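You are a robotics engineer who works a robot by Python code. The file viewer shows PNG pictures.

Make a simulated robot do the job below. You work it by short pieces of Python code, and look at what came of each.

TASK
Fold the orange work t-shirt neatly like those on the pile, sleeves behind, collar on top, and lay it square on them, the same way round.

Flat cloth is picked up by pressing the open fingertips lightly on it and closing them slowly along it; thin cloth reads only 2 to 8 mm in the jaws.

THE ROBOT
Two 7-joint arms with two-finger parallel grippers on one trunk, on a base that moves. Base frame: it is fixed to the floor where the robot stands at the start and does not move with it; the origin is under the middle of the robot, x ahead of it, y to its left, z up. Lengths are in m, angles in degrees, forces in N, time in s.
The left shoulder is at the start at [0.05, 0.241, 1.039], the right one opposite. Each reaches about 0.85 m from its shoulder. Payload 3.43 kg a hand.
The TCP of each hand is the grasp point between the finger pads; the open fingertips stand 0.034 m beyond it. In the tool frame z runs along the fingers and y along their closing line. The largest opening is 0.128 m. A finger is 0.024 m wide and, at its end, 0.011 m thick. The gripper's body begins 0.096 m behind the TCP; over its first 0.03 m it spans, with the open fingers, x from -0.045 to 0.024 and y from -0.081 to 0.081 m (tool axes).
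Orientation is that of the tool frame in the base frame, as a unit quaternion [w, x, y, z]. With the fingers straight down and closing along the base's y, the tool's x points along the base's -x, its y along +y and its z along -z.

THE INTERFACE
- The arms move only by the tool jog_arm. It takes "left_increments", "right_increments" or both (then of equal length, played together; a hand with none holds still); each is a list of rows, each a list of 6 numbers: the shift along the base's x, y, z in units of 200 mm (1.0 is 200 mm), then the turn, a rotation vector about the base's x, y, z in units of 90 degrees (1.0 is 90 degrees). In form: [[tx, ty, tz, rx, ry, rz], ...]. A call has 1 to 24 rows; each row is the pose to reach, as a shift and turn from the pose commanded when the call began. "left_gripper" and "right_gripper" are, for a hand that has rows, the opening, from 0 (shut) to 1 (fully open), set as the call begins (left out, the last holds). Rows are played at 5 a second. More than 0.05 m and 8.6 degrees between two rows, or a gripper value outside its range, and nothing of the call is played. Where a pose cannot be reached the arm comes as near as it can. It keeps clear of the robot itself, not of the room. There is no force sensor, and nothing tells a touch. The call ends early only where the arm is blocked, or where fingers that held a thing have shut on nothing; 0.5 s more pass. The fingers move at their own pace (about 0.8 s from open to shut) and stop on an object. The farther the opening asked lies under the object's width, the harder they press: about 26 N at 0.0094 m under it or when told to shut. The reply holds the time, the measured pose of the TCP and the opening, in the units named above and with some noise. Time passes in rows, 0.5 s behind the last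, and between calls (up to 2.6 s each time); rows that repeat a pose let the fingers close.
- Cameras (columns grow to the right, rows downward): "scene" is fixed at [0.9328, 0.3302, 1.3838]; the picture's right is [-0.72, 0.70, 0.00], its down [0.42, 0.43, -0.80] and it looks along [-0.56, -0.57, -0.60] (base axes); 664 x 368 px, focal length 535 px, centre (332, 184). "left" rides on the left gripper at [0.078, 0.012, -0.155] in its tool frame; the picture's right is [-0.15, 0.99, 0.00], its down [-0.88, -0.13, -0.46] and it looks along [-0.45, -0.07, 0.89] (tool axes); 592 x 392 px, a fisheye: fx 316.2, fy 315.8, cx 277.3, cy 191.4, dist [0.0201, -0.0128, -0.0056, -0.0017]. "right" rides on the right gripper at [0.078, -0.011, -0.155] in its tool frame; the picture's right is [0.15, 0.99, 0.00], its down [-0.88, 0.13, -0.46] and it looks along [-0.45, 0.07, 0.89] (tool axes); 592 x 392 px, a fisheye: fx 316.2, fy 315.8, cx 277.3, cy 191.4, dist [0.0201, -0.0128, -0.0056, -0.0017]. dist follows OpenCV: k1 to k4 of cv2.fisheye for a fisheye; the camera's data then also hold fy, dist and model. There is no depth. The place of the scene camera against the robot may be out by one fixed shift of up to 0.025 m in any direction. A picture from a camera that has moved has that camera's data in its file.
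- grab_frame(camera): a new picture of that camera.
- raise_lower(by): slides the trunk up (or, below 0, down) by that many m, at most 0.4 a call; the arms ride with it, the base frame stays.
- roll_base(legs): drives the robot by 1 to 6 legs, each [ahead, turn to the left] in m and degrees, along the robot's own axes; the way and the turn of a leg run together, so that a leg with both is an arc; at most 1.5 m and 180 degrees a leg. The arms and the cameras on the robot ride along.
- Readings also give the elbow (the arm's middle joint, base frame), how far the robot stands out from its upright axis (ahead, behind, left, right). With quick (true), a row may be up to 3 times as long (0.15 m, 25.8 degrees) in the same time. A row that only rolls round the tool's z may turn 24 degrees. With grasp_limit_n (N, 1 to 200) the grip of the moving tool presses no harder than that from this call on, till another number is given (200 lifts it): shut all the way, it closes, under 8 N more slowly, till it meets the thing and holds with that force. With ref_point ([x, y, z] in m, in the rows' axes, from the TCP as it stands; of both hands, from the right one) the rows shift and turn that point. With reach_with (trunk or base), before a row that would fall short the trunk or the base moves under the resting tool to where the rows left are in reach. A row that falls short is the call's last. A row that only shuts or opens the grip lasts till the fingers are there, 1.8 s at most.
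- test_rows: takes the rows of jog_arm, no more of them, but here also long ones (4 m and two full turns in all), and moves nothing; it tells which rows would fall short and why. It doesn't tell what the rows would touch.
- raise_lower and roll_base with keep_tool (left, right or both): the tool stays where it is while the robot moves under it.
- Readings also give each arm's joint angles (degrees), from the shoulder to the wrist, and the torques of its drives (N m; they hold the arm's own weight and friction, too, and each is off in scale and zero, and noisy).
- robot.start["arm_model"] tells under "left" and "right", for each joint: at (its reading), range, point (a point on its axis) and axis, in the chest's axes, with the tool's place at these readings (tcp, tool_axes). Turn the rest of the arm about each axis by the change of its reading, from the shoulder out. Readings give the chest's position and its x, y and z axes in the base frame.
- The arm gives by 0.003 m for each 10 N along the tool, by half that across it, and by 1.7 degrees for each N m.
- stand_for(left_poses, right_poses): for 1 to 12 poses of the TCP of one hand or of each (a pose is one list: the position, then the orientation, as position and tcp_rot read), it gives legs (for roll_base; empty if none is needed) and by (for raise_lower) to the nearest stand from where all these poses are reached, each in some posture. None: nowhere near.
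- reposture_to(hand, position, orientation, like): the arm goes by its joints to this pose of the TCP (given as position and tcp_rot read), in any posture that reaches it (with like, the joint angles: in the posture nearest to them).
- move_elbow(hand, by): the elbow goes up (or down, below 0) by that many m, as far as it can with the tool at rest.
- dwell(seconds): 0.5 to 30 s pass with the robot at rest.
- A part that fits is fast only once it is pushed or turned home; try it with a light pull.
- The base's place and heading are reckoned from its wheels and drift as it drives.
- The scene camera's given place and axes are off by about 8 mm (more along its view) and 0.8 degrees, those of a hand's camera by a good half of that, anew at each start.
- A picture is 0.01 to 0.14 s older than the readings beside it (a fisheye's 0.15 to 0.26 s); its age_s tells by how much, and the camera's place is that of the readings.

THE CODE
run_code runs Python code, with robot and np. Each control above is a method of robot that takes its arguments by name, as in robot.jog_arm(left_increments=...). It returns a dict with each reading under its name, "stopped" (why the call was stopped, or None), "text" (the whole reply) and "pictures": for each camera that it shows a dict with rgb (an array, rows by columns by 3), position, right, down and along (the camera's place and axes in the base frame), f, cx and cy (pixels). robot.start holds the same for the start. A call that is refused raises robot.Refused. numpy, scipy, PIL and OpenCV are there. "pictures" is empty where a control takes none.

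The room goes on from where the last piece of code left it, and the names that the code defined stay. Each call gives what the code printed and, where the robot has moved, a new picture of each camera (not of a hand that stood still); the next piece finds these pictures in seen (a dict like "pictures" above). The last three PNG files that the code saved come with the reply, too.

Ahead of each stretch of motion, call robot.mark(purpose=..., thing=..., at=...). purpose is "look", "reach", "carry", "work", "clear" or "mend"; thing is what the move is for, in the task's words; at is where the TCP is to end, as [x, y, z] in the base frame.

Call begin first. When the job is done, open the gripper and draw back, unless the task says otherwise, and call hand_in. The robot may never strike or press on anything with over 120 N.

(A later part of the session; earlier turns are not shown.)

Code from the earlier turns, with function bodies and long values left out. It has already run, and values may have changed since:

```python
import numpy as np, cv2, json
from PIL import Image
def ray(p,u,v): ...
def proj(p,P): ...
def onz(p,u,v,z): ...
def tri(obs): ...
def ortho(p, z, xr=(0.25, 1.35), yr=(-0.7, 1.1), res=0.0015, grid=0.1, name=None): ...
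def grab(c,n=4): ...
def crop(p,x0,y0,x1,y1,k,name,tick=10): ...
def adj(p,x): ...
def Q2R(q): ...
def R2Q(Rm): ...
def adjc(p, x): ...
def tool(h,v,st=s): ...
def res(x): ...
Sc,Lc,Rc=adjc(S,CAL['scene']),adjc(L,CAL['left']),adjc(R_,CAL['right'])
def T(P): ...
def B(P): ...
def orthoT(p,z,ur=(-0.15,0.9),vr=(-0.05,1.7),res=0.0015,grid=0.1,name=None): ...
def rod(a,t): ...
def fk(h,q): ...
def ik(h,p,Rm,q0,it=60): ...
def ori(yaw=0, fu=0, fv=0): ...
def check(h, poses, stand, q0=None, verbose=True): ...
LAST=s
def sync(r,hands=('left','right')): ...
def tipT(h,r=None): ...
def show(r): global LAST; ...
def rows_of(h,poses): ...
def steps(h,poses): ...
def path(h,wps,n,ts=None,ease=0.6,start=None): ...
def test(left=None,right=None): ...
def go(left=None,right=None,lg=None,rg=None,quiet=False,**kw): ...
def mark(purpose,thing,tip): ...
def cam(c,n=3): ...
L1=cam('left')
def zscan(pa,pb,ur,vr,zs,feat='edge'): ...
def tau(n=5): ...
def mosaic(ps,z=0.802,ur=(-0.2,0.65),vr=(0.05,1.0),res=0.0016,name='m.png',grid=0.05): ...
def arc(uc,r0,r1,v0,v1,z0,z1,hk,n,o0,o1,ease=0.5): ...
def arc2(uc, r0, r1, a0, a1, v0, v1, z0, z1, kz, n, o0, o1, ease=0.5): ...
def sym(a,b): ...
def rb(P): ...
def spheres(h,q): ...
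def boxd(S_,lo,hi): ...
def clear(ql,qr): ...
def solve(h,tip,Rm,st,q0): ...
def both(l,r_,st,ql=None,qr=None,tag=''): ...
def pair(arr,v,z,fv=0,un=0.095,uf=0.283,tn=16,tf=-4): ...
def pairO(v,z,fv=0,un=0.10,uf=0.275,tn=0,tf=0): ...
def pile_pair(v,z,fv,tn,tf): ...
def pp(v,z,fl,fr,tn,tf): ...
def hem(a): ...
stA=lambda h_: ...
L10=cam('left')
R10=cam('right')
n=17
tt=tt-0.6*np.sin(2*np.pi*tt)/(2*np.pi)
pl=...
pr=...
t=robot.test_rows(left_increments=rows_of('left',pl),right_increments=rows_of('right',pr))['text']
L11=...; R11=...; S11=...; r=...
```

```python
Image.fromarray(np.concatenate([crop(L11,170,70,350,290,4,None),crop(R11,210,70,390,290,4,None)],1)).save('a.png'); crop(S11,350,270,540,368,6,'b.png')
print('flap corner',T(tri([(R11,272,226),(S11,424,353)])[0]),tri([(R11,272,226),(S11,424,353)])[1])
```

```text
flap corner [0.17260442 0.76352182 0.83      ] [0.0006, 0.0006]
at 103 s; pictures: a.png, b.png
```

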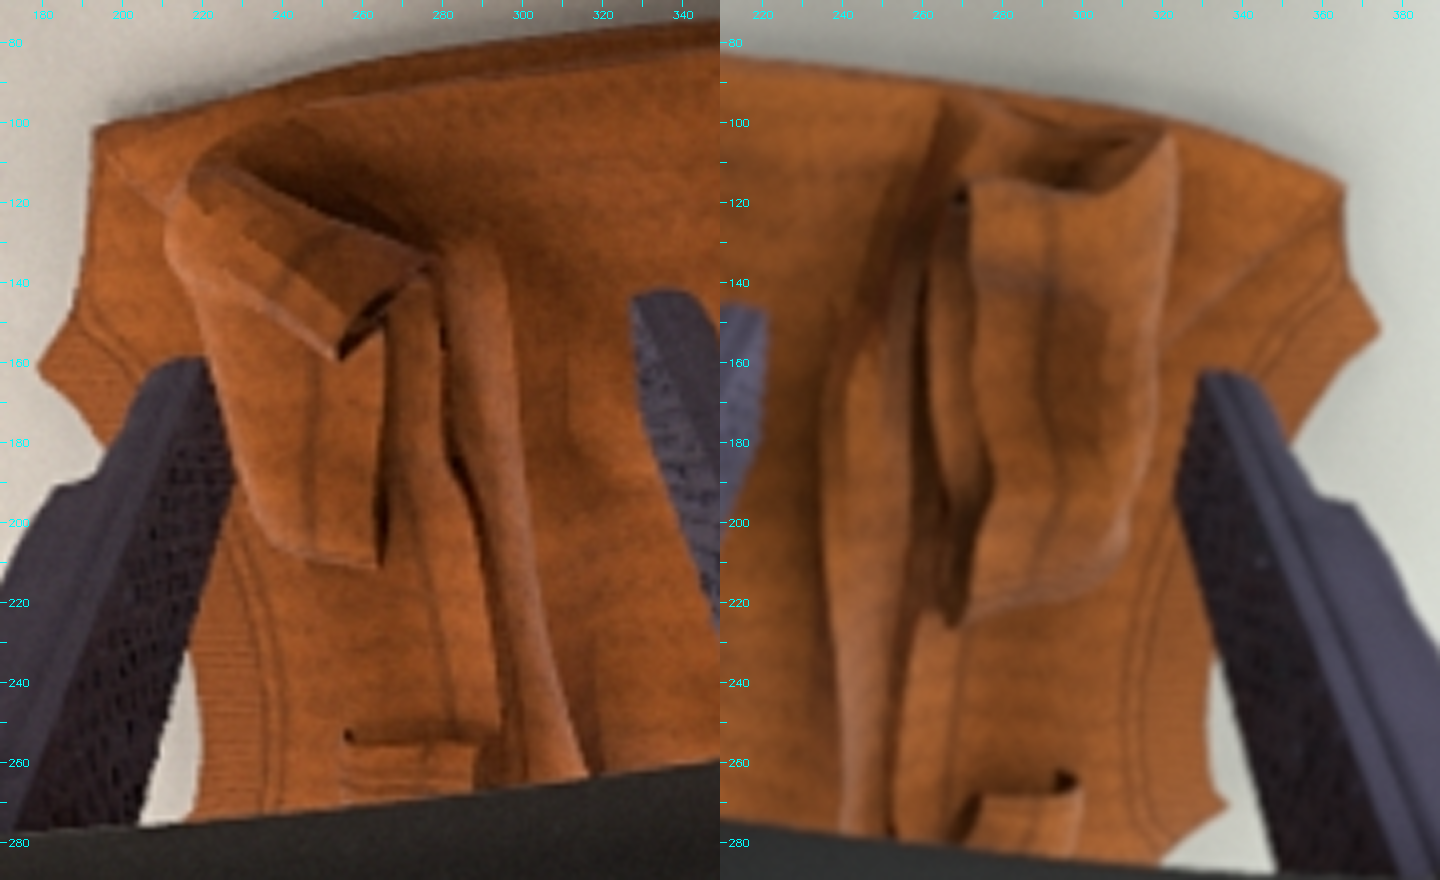

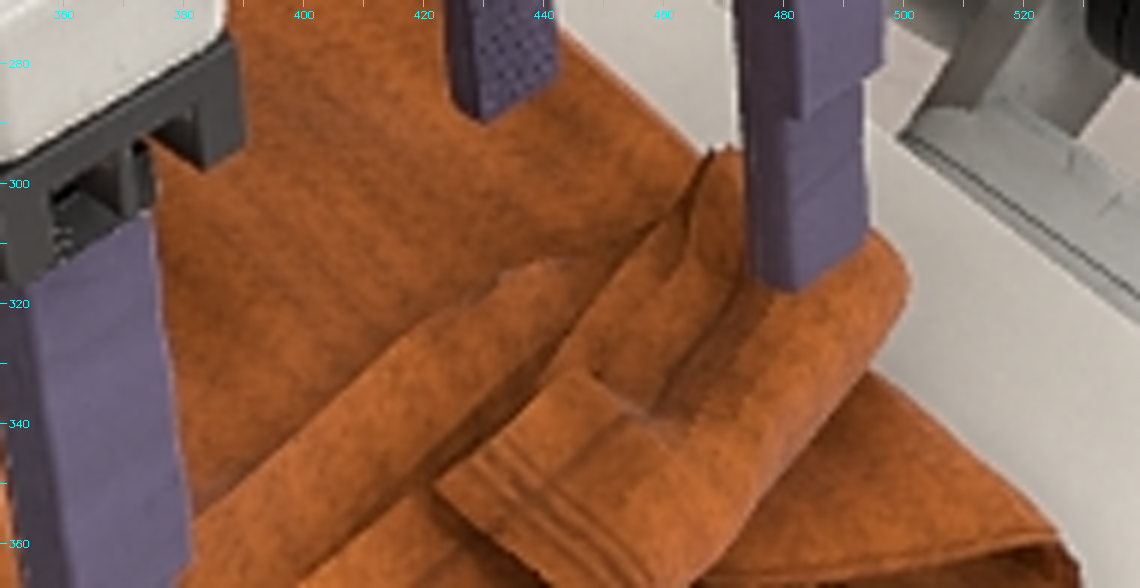

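```python
def rear(u,v,zlow,yaw,fv,w=0.07,fu=0):
    a=np.radians(fv)   # inner corner of the rear finger at v, its lowest corner at zlow
    return (u,v+w/2*np.cos(a),zlow+(w/2+0.011)*np.sin(a)),ori(yaw,fu,fv)
ts=[0.2,0.38,0.56,0.78,1]
pl=path('left',[rear(0.278,0.720,0.820,180,13),rear(0.279,0.76,0.8185,180,14),rear(0.281,0.80,0.817,180,16),rear(0.283,0.842,0.8155,180,18),((0.285,0.87,0.89),ori(180,0,18))],22,ts=ts,ease=0.15)
pr=path('right',[rear(0.102,0.720,0.8195,0,16),rear(0.101,0.76,0.818,0,20),rear(0.100,0.80,0.8165,0,25),rear(0.099,0.842,0.815,0,31),((0.10,0.865,0.89),ori(0,0,31))],22,ts=ts,ease=0.15)
t=robot.test_rows(left_increments=rows_of('left',pl),right_increments=rows_of('right',pr))['text']; print(t,steps('left',pl),steps('right',pr))
if t.startswith('every'):
    mark('work','smooth the hem of the orange t-shirt',(0.283,0.87,0.83))
    r=go(pl,pr)
    S12=cam('scene');L12=cam('left');R12=cam('right')
    Image.fromarray(np.concatenate([orthoT(p,0.812,(0,0.4),(0.48,0.92),0.0007,0.02) for p in(L12,R12)],1)).save('a.png')
```

```text
every row is in reach (np.float64(0.0159), np.float64(0.6)) (np.float64(0.0135), np.float64(1.4))
t 108.1 stopped None base [-0.23   0.554] 1.8 chest z 1.0389 out [0.62, 0.28, 0.47, 0.3]
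  left tip [0.2849 0.8692 0.8901] cmd [0.285 0.87  0.89 ] z-axis [-0.    0.3  -0.95] y-axis [-0.   -0.95 -0.3 ] w 0.07 
     q [122.3, 33.5, -120.5, 82.9, -75.9, 94.4, 38.8] tau [13.27, -2.17, 4.91, -2.79, -0.35, 0.31, -0.03]
  right tip [0.0995 0.8647 0.8905] cmd [0.1   0.865 0.89 ] z-axis [-0.    0.52 -0.86] y-axis [-0.    0.86  0.52] w 0.07 
     q [97.2, -16.3, -81.3, 77.8, -88.3, 67.2, -82.6] tau [15.32, 1.52, 4.66, -0.9, -0.01, -0.58, -0.11]
at 108 s; pictures: scene, right, left, a.png
```

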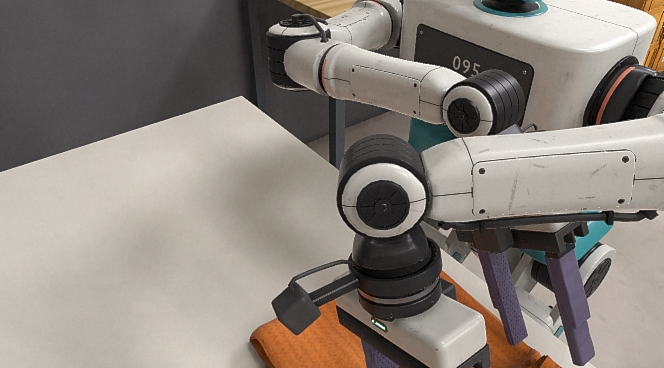

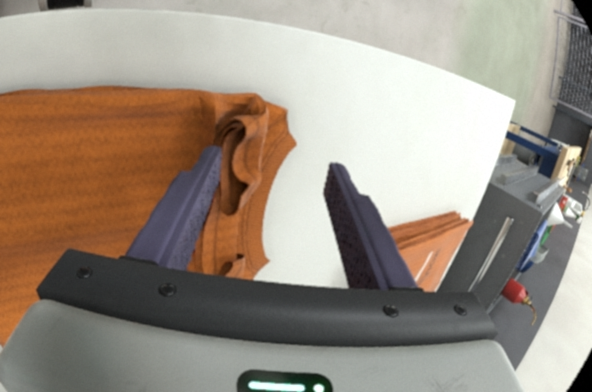

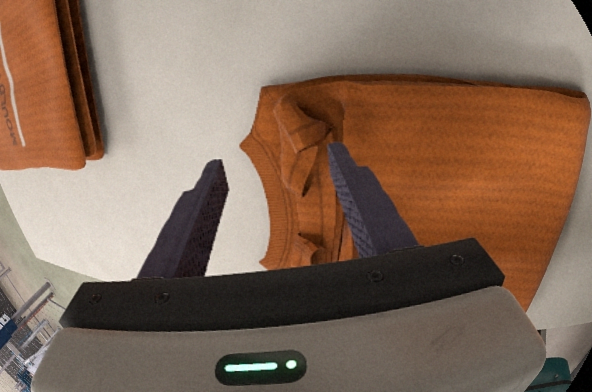

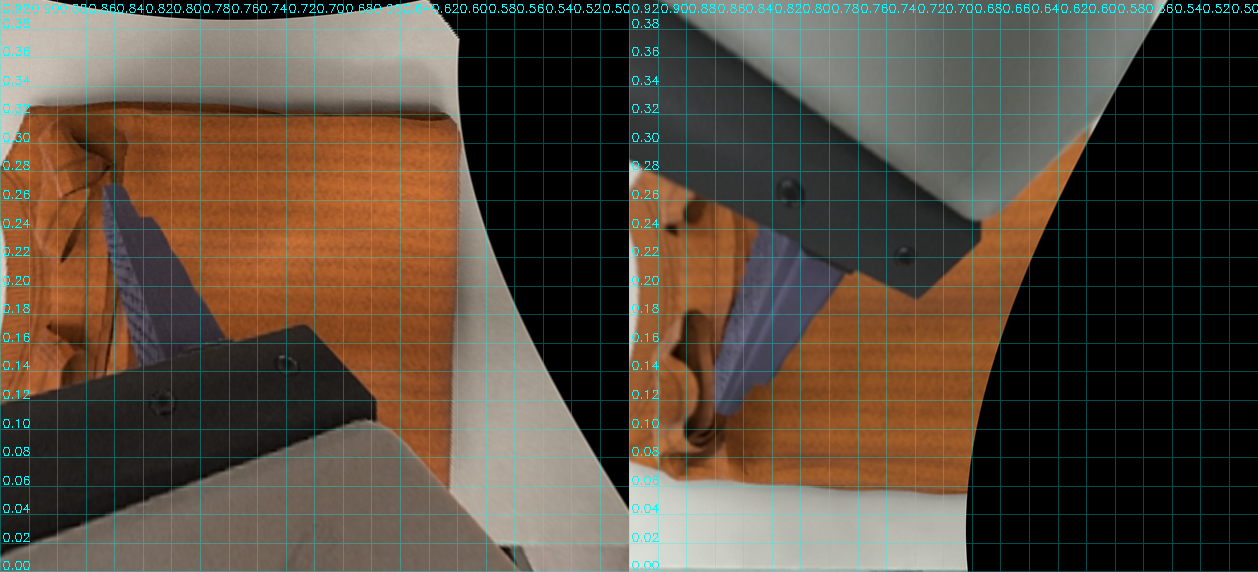

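```python
Image.fromarray(np.concatenate([crop(L12,230,60,380,280,4,None),crop(R12,170,70,320,290,4,None)],1)).save('a.png')
Image.fromarray(np.concatenate([orthoT(p,0.812,(0,0.4),(0.58,1.02),0.0007,0.05) for p in(L12,R12)],1)).save('b.png')
Image.fromarray(np.concatenate([crop(L12,0,0,130,190,5,None),crop(R11,440,200,570,390,5,None)],1)).save('c.png')
```

```text
at 108 s; pictures: a.png, b.png, c.png
```

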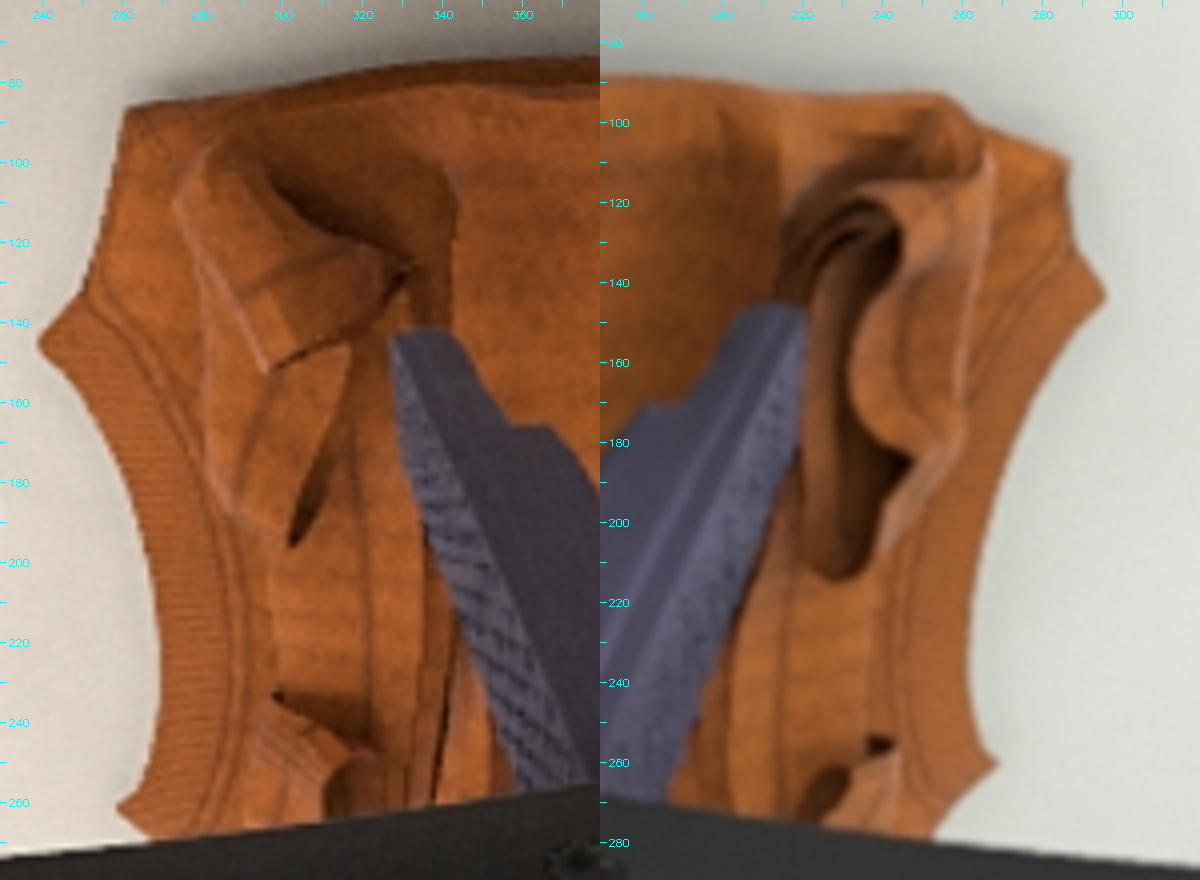

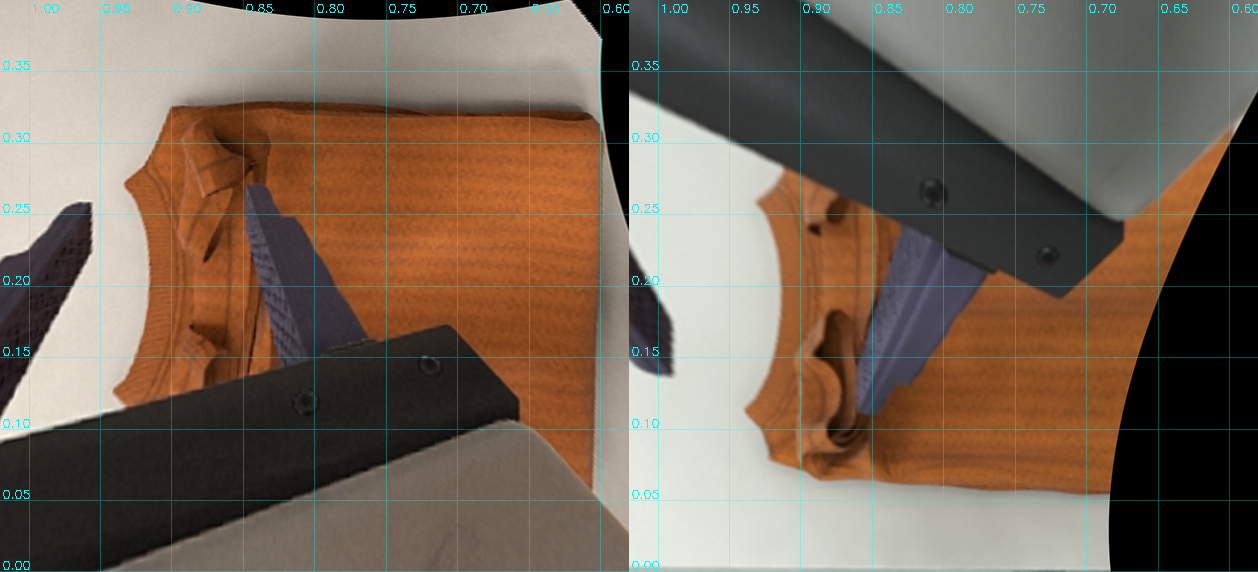

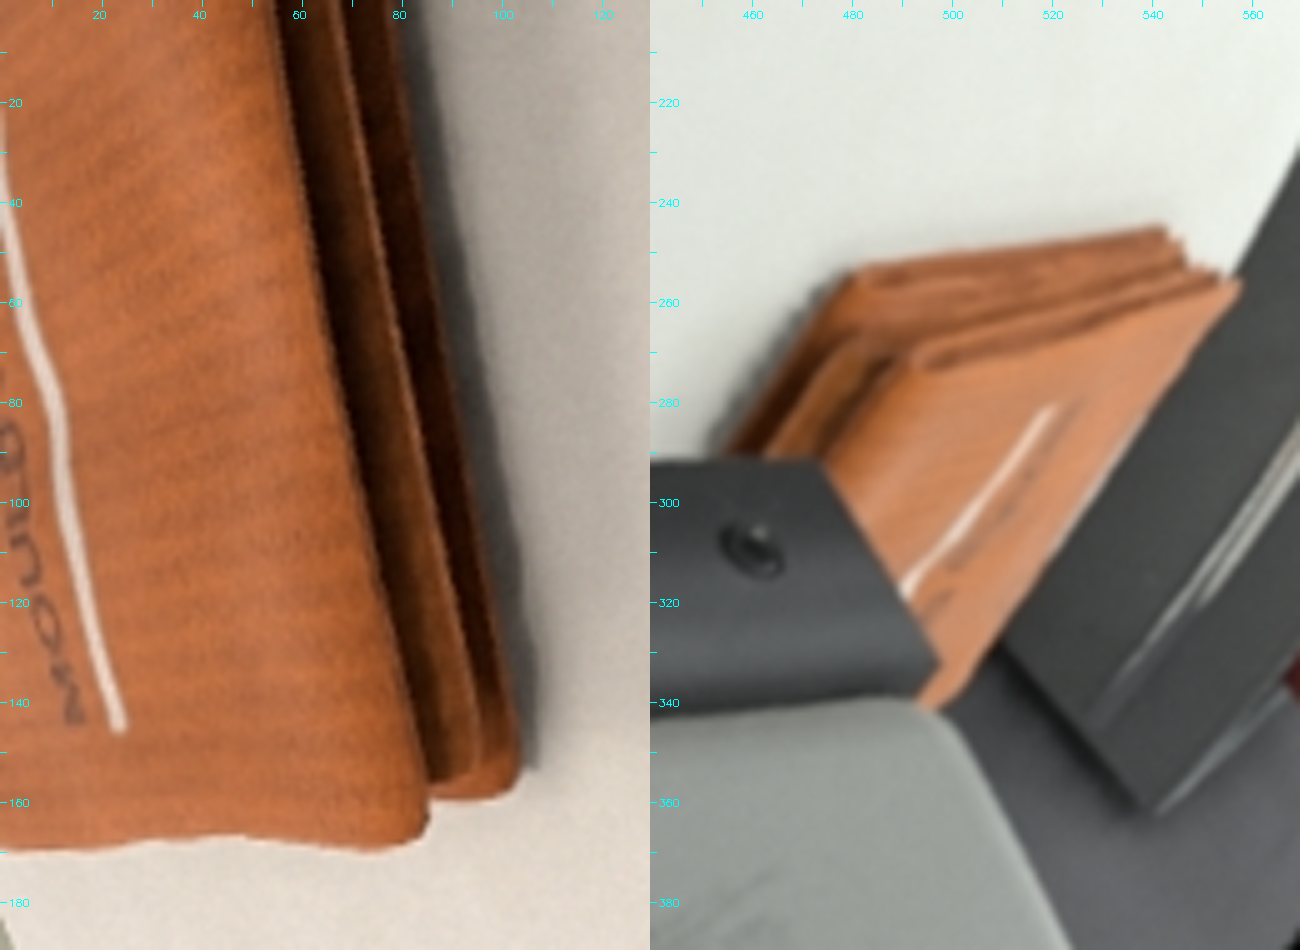

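```python
def tt_(n,o): X,e=tri(o); print(n,T(X).round(3),e)
tt_('print near end',[(L12,23.5,145.5),(R11,520,280),(L1,582.5,207),(Lc,542,259.5)])
tt_('print near end b',[(L12,23.5,145.5),(R11,520,280)])
tt_('top near fold corner',[(L12,84,166),(R11,491,272),(L1,546,197)])
tt_('bottom near fold corner',[(L12,102,157),(R11,479,255),(L1,538,186)])
tt_('top near collar corner',[(R11,557.5,256),(Lc,586.5,239)])
tt_('bottom near collar corner',[(R11,542,245),(Lc,574,229)])
crop(R10,430,185,560,305,8,'a.png')
Image.fromarray(np.concatenate([orthoT(p,0.862,(0.2,0.62),(1.05,1.52),0.0009,0.05) for p in(R10,L1,Lc)],1)).save('b.png')
```

```text
print near end [0.316 1.273 0.851] [0.0011, 0.0012, 0.0012, 0.0013]
print near end b [0.317 1.272 0.852] [0.0006, 0.0006]
top near fold corner [0.273 1.133 0.845] [0.002, 0.0005, 0.0025]
bottom near fold corner [0.269 1.142 0.806] [0.0024, 0.0014, 0.0011]
top near collar corner [0.287 1.447 0.848] [0.0034, 0.0034]
bottom near collar corner [0.29  1.445 0.796] [0.0036, 0.0036]
at 108 s; pictures: a.png, b.png
```

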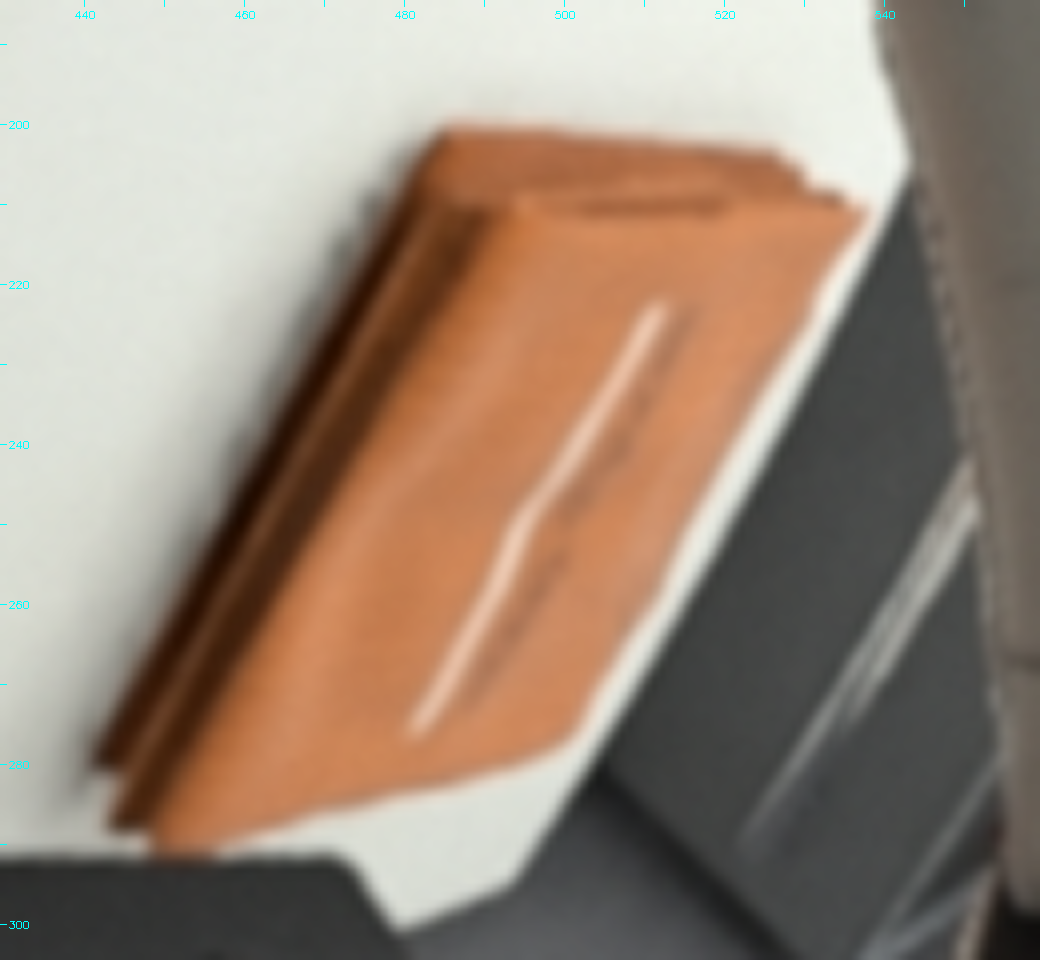

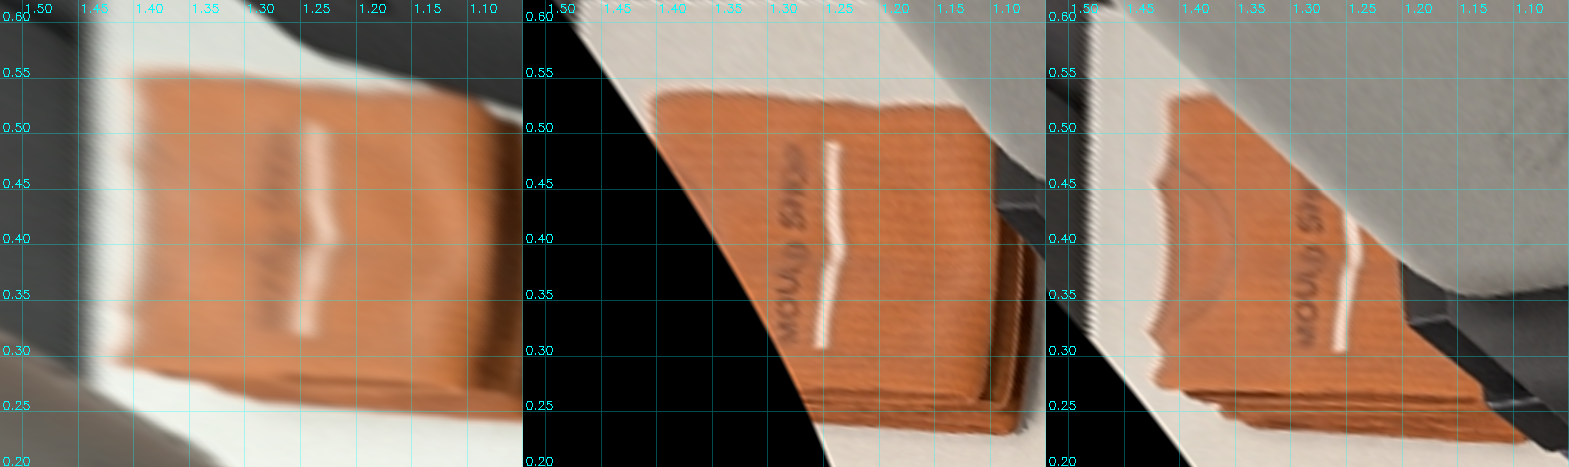

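```python
C0=np.array([0.285,0.800]); D0=np.array([0.097,0.648]); M0=np.array([0.19,0.77]); M1=np.array([0.21,0.63])
def turned(t_,zl,zr):
    a=np.radians(91*t_); Rz=np.array([[np.cos(a),-np.sin(a)],[np.sin(a),np.cos(a)]]); M=M0+(M1-M0)*t_
    return (np.array([*(M+Rz@(C0-M0)),zl]),ori(90+91*t_)),(np.array([*(M+Rz@(D0-M0)),zr]),ori(-90+91*t_))
ql=np.radians(LAST['left_joint angles']); qr=np.radians(LAST['right_joint angles'])
for t_ in(0,0.25,0.5,0.75,1): ql,qr=both(*turned(t_,0.81,0.81),(-0.23,0.554,1.8,1.04),ql,qr,tag=str(t_))
print(turned(1,0,0)[0][0],turned(1,0,0)[1][0])
pl=path('left',[((0.285,0.803,0.865),ori(100,0,2)),((0.285,0.800,0.828),ori(90))],18,ts=[0.8,1],ease=0.3)
pr=path('right',[((0.097,0.66,0.865),ori(-80,0,3)),((0.097,0.648,0.828),ori(-90))],18,ts=[0.8,1],ease=0.3)
test(pl,pr)
```

```text
0          h   2 err 0.000 0.000 arms 0.097 chest 0.051 L [ 105   40 -105   86  -78   86  -48] R [105  -1 -96  98 -76  82   9]
0.25       h   2 err 0.000 0.000 arms 0.097 chest 0.078 L [ 104   42 -103   90  -80   86  -23] R [105  10 -99  98 -76  82 -25]
0.5        h   2 err 0.000 0.000 arms 0.097 chest 0.090 L [ 105   44 -103   97  -80   86    5] R [ 104   15 -101   90  -76   83  -60]
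0.75       h   2 err 0.000 0.000 arms 0.097 chest 0.086 L [ 105   44 -102  105  -80   86   36] R [ 102   13 -101   75  -76   85  -95]
1          h   2 err 0.000 0.000 arms 0.097 chest 0.070 L [ 106   41 -102  112  -79   84   68] R [ 100    5 -100   57  -77   87 -129]
[0.17834659 0.72446196 0.        ] [0.33360449 0.53914336 0.        ]
left steps (np.float64(0.0093), np.float64(7.3))
right steps (np.float64(0.0181), np.float64(7.5))
every row is in reach
at 108 s; pictures: scene
```

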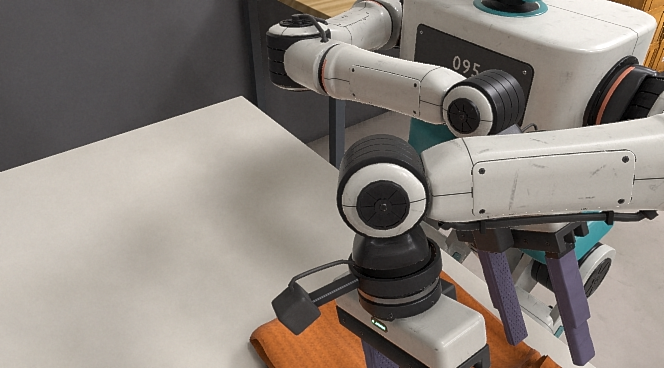

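```python
ts=[0.68,0.86,1]
pl=path('left',[((0.285,0.803,0.865),ori(98,0,2)),((0.285,0.800,0.828),ori(90)),((0.285,0.800,0.8085),ori(90))],22,ts=ts,ease=0.35)
pr=path('right',[((0.097,0.658,0.865),ori(-82,0,2)),((0.097,0.648,0.828),ori(-90)),((0.097,0.648,0.8072),ori(-90))],22,ts=ts,ease=0.35)
t=robot.test_rows(left_increments=rows_of('left',pl),right_increments=rows_of('right',pr))['text']; print(t,steps('left',pl),steps('right',pr))
if t.startswith('every'):
    mark('reach','folded orange t-shirt',(0.285,0.80,0.81))
    r=go(pl,pr,0.016,0.016)
```

```text
every row is in reach (np.float64(0.0118), np.float64(7.5)) (np.float64(0.0172), np.float64(7.7))
t 112.9 stopped None base [-0.23   0.554] 1.8 chest z 1.0386 out [0.59, 0.28, 0.49, 0.29]
  left tip [0.2851 0.7993 0.8107] cmd [0.285  0.8    0.8085] z-axis [-0.  0. -1.] y-axis [-1.  0.  0.] w 0.0167 
     q [108.4, 38.9, -110.1, 85.9, -75.1, 83.1, -48.5] tau [11.7, -0.93, 4.93, -1.11, -0.08, 0.02, -0.08]
  right tip [0.0967 0.6478 0.8089] cmd [0.097  0.648  0.8072] z-axis [ 0. -0. -1.] y-axis [1. 0. 0.] w 0.0163 
     q [102.5, -1.4, -93.7, 98.0, -78.1, 84.5, 10.1] tau [13.58, 1.05, 3.43, -0.77, -0.07, -0.31, 0.0]
at 113 s; pictures: scene, right, left
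```

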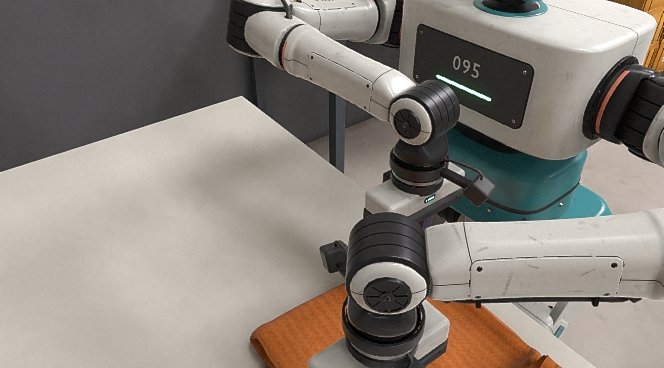

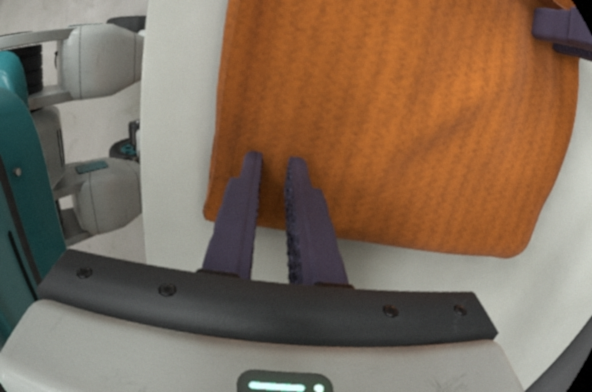

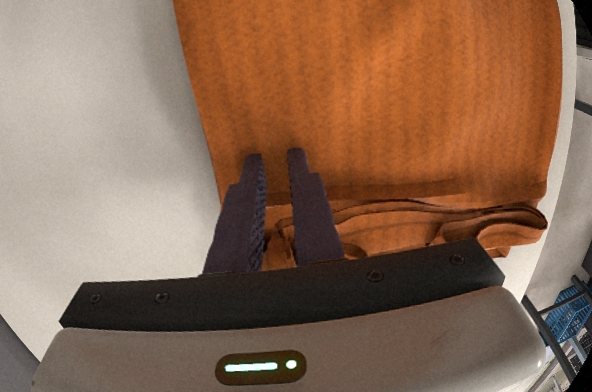

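```python
def turn_rows(t0,t1,n):
    tt=np.arange(1,n+1)/n; tt=tt-0.4*np.sin(2*np.pi*tt)/(2*np.pi)
    ps=[turned(t0+(t1-t0)*a,0.8085,0.8068) for a in tt]
    return [p[0] for p in ps],[p[1] for p in ps]
pl,pr=turn_rows(0,0.33,8)
t=robot.test_rows(left_increments=rows_of('left',pl),right_increments=rows_of('right',pr))['text']; print(t,steps('left',pl),steps('right',pr))
if t.startswith('every'):
    mark('work','turn the folded orange t-shirt collar toward the table edge',(0.178,0.724,0.81))
    r=go(pl,pr)
```

```text
every row is in reach (np.float64(0.004), np.float64(5.1)) (np.float64(0.0192), np.float64(5.1))
t 115.1 stopped None base [-0.23   0.554] 1.8 chest z 1.0388 out [0.57, 0.28, 0.5, 0.34]
  left tip [0.2642 0.797  0.8103] cmd [0.2638 0.7973 0.8085] z-axis [ 0.  0. -1.] y-axis [-0.87 -0.5  -0.  ] w 0.0163 
     q [111.3, 41.0, -113.0, 92.1, -74.4, 81.1, -15.2] tau [10.71, -1.14, 4.76, -0.73, 0.19, 0.17, -0.05]
  right tip [0.1759 0.5719 0.8083] cmd [0.1771 0.5716 0.8068] z-axis [-0.01  0.   -1.  ] y-axis [ 0.87  0.5  -0.  ] w 0.016 
     q [99.5, 12.9, -93.6, 96.8, -80.6, 87.3, -34.7] tau [16.29, 0.29, 2.93, -0.69, -0.33, 0.16, -0.05]
at 115 s; pictures: scene, right, left
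```

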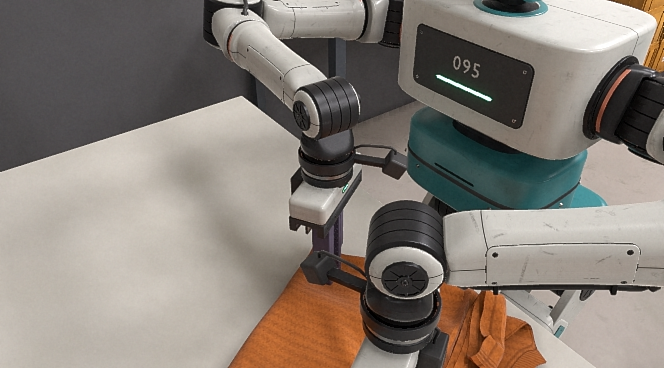

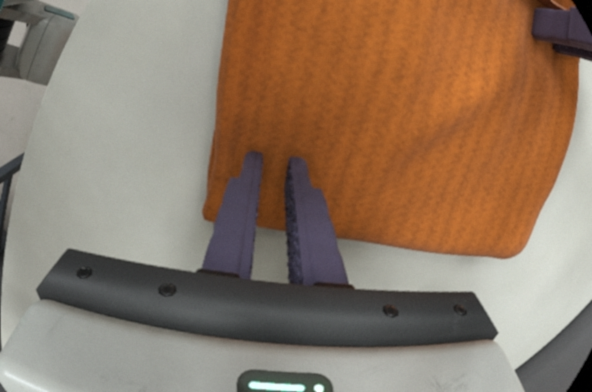

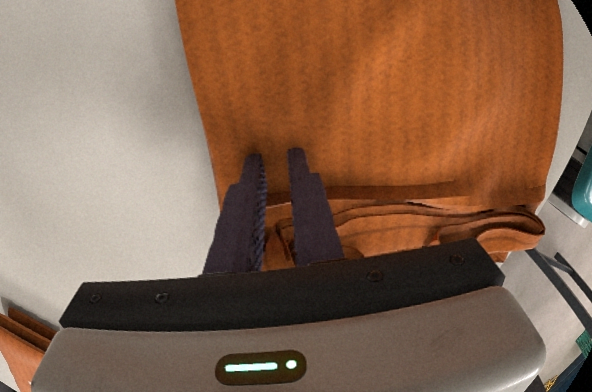

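```python
pl,pr=turn_rows(0.33,1,13)
t=robot.test_rows(left_increments=rows_of('left',pl),right_increments=rows_of('right',pr))['text']; print(t,steps('left',pl),steps('right',pr))
if t.startswith('every'):
    r=go(pl,pr)
    S13=cam('scene');L13=cam('left');R13=cam('right')
    Image.fromarray(np.concatenate([orthoT(p,0.812,(-0.03,0.42),(0.45,0.82),0.0008,0.05) for p in(L13,R13,S13)],1)).save('a.png')
```

```text
every row is in reach (np.float64(0.0129), np.float64(6.5)) (np.float64(0.0183), np.float64(6.5))
t 118.3 stopped None base [-0.23   0.554] 1.8 chest z 1.0387 out [0.61, 0.28, 0.49, 0.32]
  left tip [0.1791 0.7248 0.8104] cmd [0.1783 0.7245 0.8085] z-axis [ 0.  0. -1.] y-axis [ 0.02 -1.   -0.  ] w 0.0163 
     q [118.1, 38.0, -116.0, 112.1, -72.4, 75.2, 65.9] tau [9.26, -1.26, 4.95, -0.99, 0.38, -0.22, 0.01]
  right tip [0.3325 0.5388 0.8082] cmd [0.3336 0.5391 0.8068] z-axis [-0.01 -0.   -1.  ] y-axis [-0.02  1.   -0.  ] w 0.016 
     q [95.6, 6.1, -92.3, 57.6, -84.2, 91.8, -127.5] tau [19.05, 0.2, 2.81, -0.51, -0.37, -0.38, -0.11]
at 119 s; pictures: scene, right, left, a.png
```

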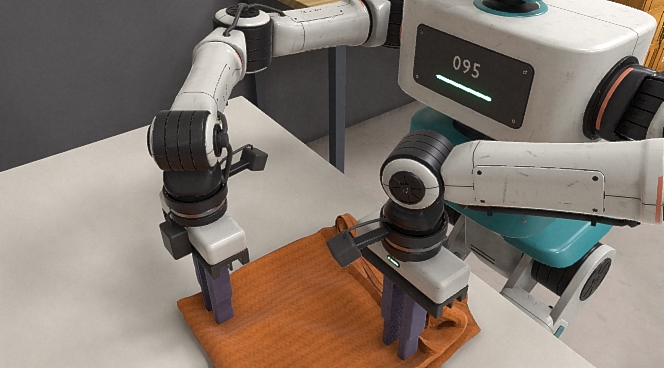

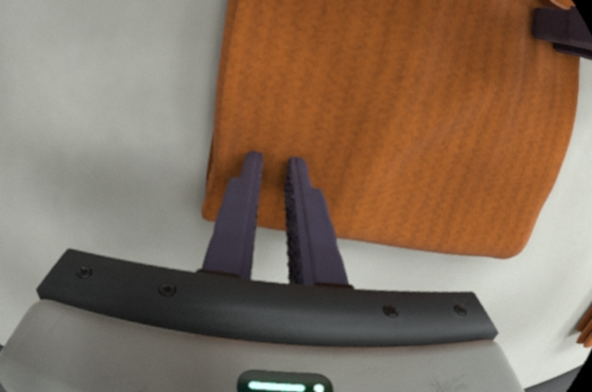

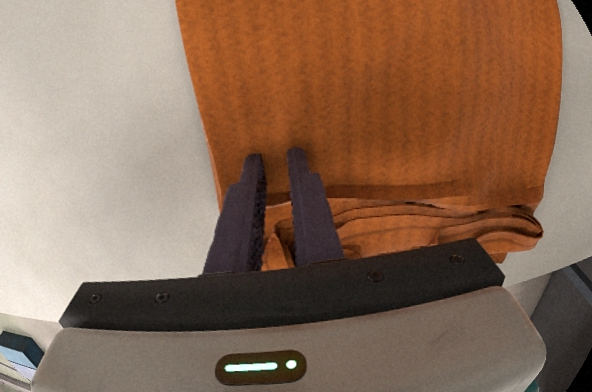

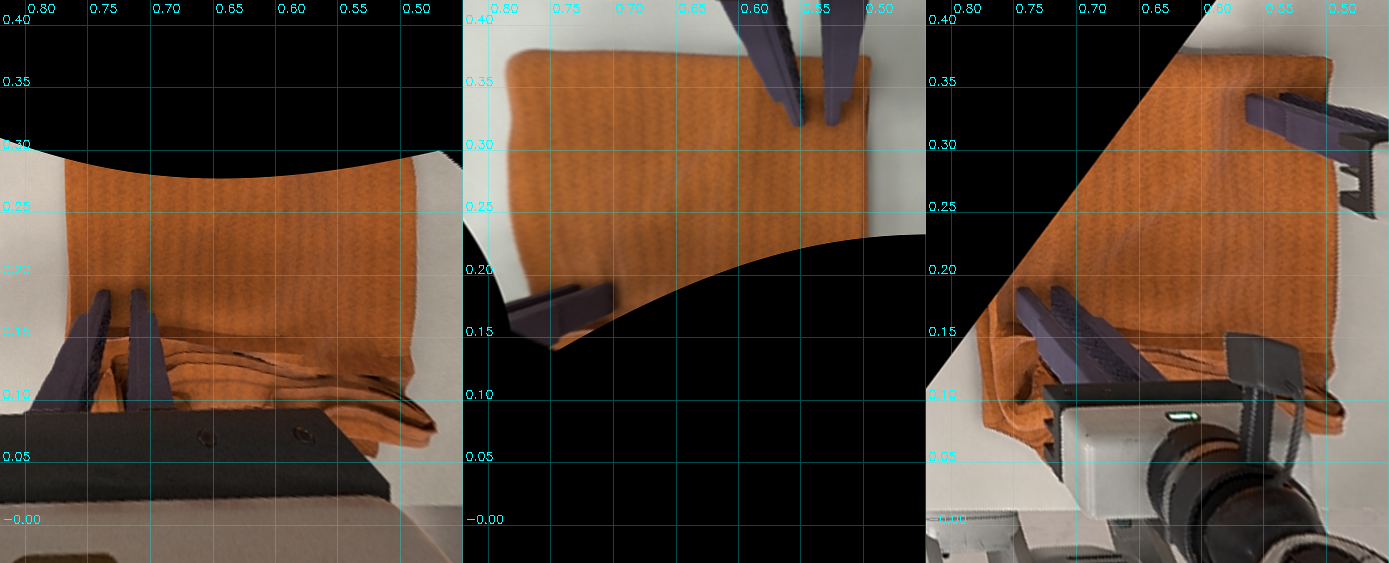

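```python
oLs=ori(90,0,-9); oRs=ori(-90,0,9)
pl=path('left',[((0.179,0.725,0.835),ori(175,0,-1)),((0.160,0.727,0.868),oLs)],17,ts=[0.18,1],ease=0.3)
pr=path('right',[((0.330,0.539,0.835),ori(-5,0,1)),((0.160,0.540,0.868),oRs)],17,ts=[0.18,1],ease=0.3)
t=robot.test_rows(left_increments=rows_of('left',pl),right_increments=rows_of('right',pr))['text']; print(t,steps('left',pl),steps('right',pr))
both(pl[-1],pr[-1],(-0.23,0.554,1.8,1.04))
if t.startswith('every'):
    mark('reach','rolled hem of the orange t-shirt',(0.16,0.727,0.812))
    r=go(pl,pr,0.012,0.012)
    S14=cam('scene');L14=cam('left');R14=cam('right')
    Image.fromarray(np.concatenate([orthoT(p,0.815,(0.0,0.24),(0.45,0.82),0.00055,0.02) for p in(L14,R14)],1)).save('a.png'); crop(S14,300,190,500,368,5,'b.png')
```

```text
every row is in reach (np.float64(0.0075), np.float64(7.9)) (np.float64(0.0177), np.float64(7.9))
           h   2 err 0.000 0.000 arms 0.032 chest 0.113 L [ 115   50 -101  115  -68   82  -28] R [ 115   26 -100  108  -67   75   -9]
t 122.6 stopped None base [-0.23   0.554] 1.8 chest z 1.0388 out [0.46, 0.28, 0.53, 0.42]
  left tip [0.1602 0.7273 0.8682] cmd [0.16  0.727 0.868] z-axis [ 0.   -0.16 -0.99] y-axis [-1.  0. -0.] w 0.0122 
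     q [115.3, 49.7, -101.7, 115.2, -67.7, 82.4, -28.5] tau [9.76, -2.72, 6.17, -1.83, 0.12, -0.13, -0.02]
  right tip [0.1601 0.5396 0.8682] cmd [0.16  0.54  0.868] z-axis [-0.    0.16 -0.99] y-axis [ 1.  0. -0.] w 0.0122 
     q [105.4, 26.6, -89.4, 108.0, -73.4, 83.8, -6.2] tau [15.6, -0.25, 4.44, -2.02, 0.08, -0.13, -0.09]
at 123 s; pictures: scene, right, left, a.png, b.png
```

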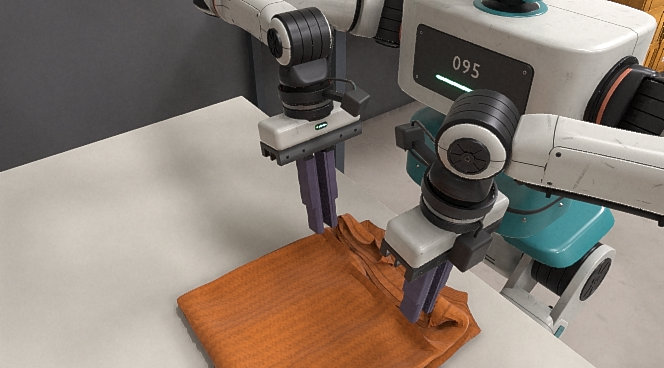

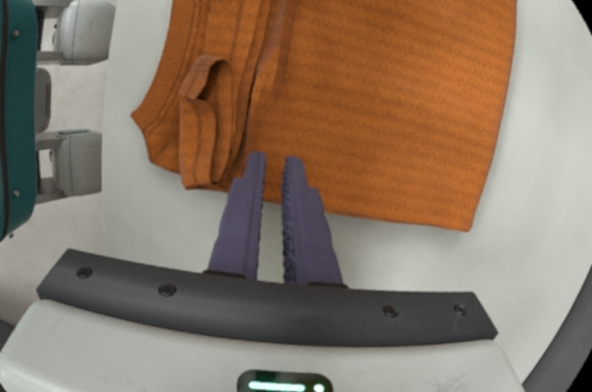

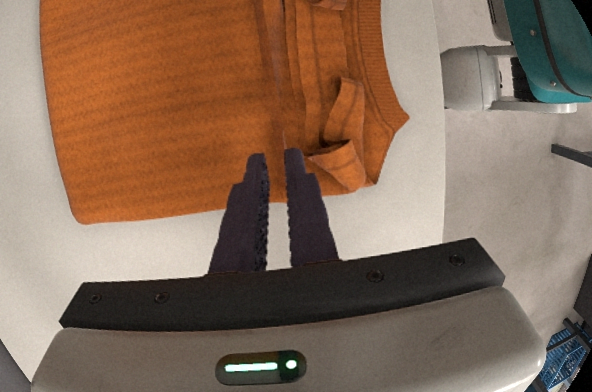

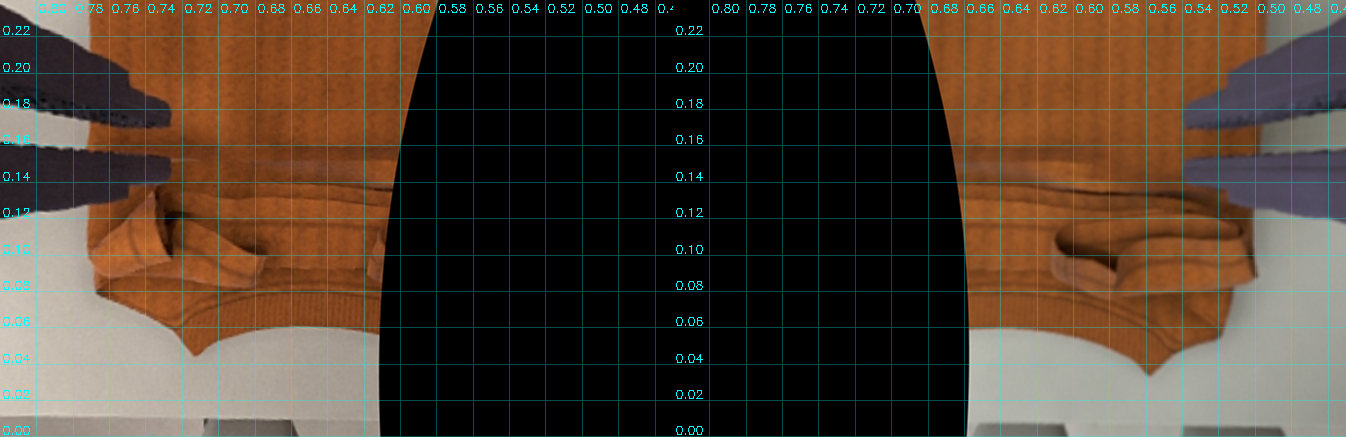

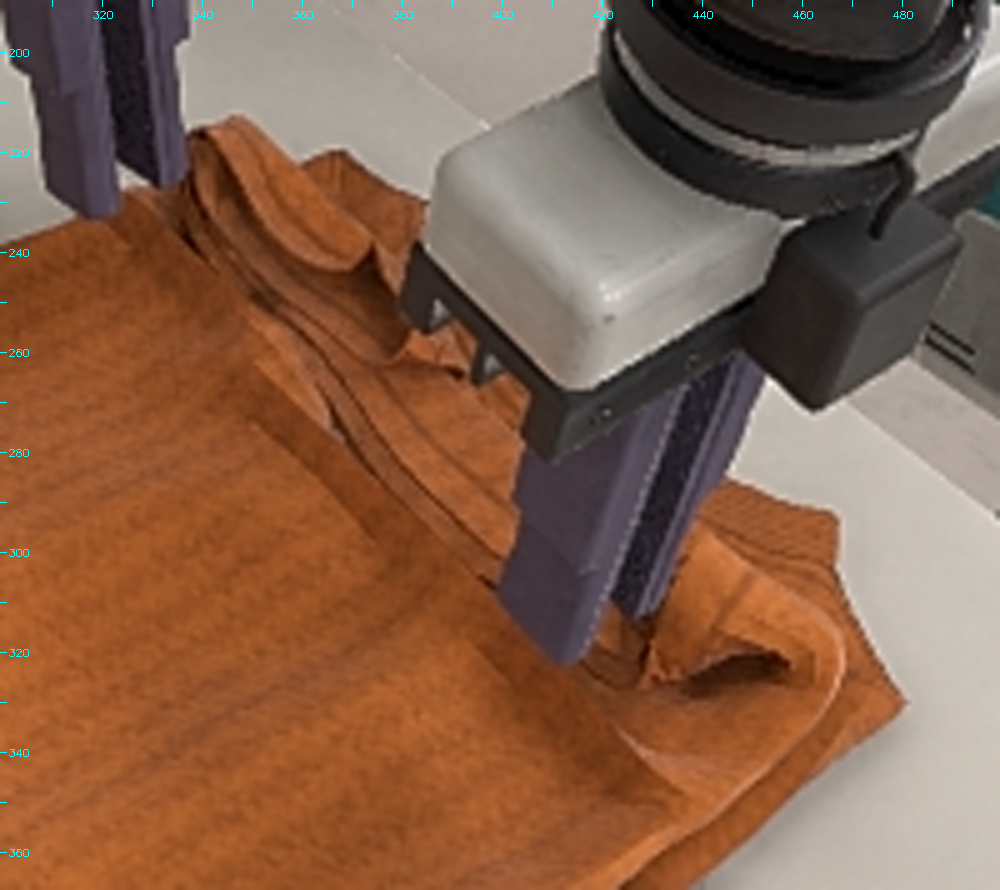

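```python
oLs=ori(90,-1.5,-8); oRs=ori(-90,-1.5,8)
pl=path('left',[((0.177,0.727,0.8102),oLs)],6); pr=path('right',[((0.175,0.538,0.8085),oRs)],6)
t=robot.test_rows(left_increments=rows_of('left',pl),right_increments=rows_of('right',pr))['text']; print(t)
r=go(pl,pr)
dl=tipT('left',r)[0][2]-0.8102; dr=tipT('right',r)[0][2]-0.8085; print(dl,dr)
```

```text
every row is in reach
t 124.2 stopped None base [-0.23   0.554] 1.8 chest z 1.0395 out [0.48, 0.28, 0.52, 0.41]
  left tip [0.1771 0.727  0.8116] cmd [0.177  0.727  0.8102] z-axis [-0.02 -0.14 -0.99] y-axis [-1.    0.    0.02] w 0.0122 
     q [108.3, 47.4, -105.0, 112.3, -73.8, 77.7, -30.1] tau [9.69, -1.69, 5.23, -1.36, -0.3, -0.17, -0.06]
  right tip [0.1744 0.5382 0.8096] cmd [0.175  0.538  0.8085] z-axis [-0.02  0.14 -0.99] y-axis [ 1.    0.   -0.02] w 0.0122 
     q [100.1, 25.6, -94.8, 105.9, -78.8, 79.4, -8.7] tau [15.44, -0.4, 3.71, -1.5, -0.23, -0.25, -0.08]
0.00135620451960905 0.0011499008113253772
at 124 s; pictures: scene, right, left
```

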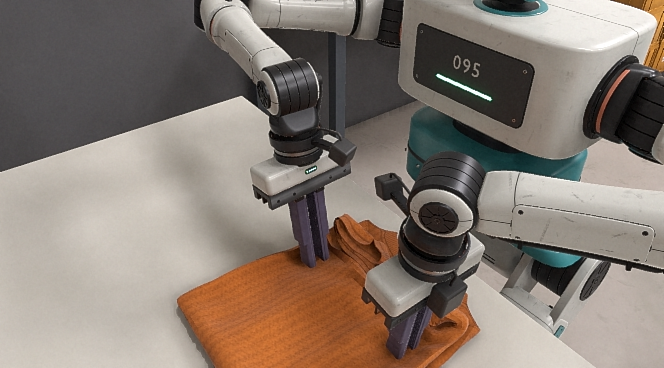

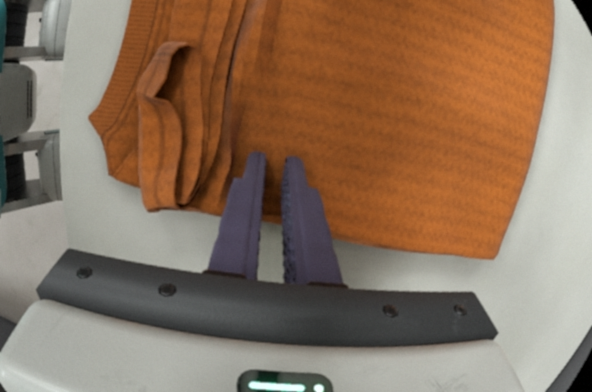

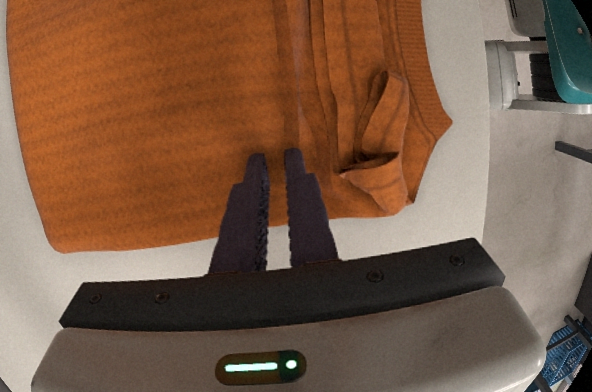

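```python
f=[0.15,0.4,0.65,0.9,1.0]
pl=[((0.177-0.058*a,0.727,0.8102),oLs) for a in f]; pr=[((0.175-0.058*a,0.538,0.8083),oRs) for a in f]
mark('work','unroll the hem of the orange t-shirt',(0.119,0.727,0.81))
r=go(pl,pr,0.128,0.128)
S14=cam('scene');L14=cam('left');R14=cam('right')
Image.fromarray(np.concatenate([orthoT(p,0.812,(-0.02,0.24),(0.45,0.82),0.00055,0.02) for p in(L14,R14)],1)).save('a.png'); crop(S14,300,170,520,368,5,'b.png')
```

```text
t 125.7 stopped None base [-0.23   0.554] 1.8 chest z 1.039 out [0.44, 0.28, 0.54, 0.42]
  left tip [0.1203 0.7268 0.8117] cmd [0.119  0.727  0.8102] z-axis [-0.01 -0.14 -0.99] y-axis [-1.    0.    0.01] w 0.1278 
     q [111.1, 52.8, -105.6, 125.7, -75.2, 76.4, -22.2] tau [7.99, -1.07, 4.31, -0.57, 0.54, 0.3, 0.0]
  right tip [0.1169 0.5382 0.8098] cmd [0.117  0.538  0.8083] z-axis [-0.02  0.14 -0.99] y-axis [ 1.    0.   -0.02] w 0.1275 
     q [101.3, 26.7, -94.1, 117.7, -79.8, 78.3, 2.3] tau [13.96, -0.27, 2.87, -1.61, -0.02, -0.05, -0.13]
at 126 s; pictures: scene, right, left, a.png, b.png
```

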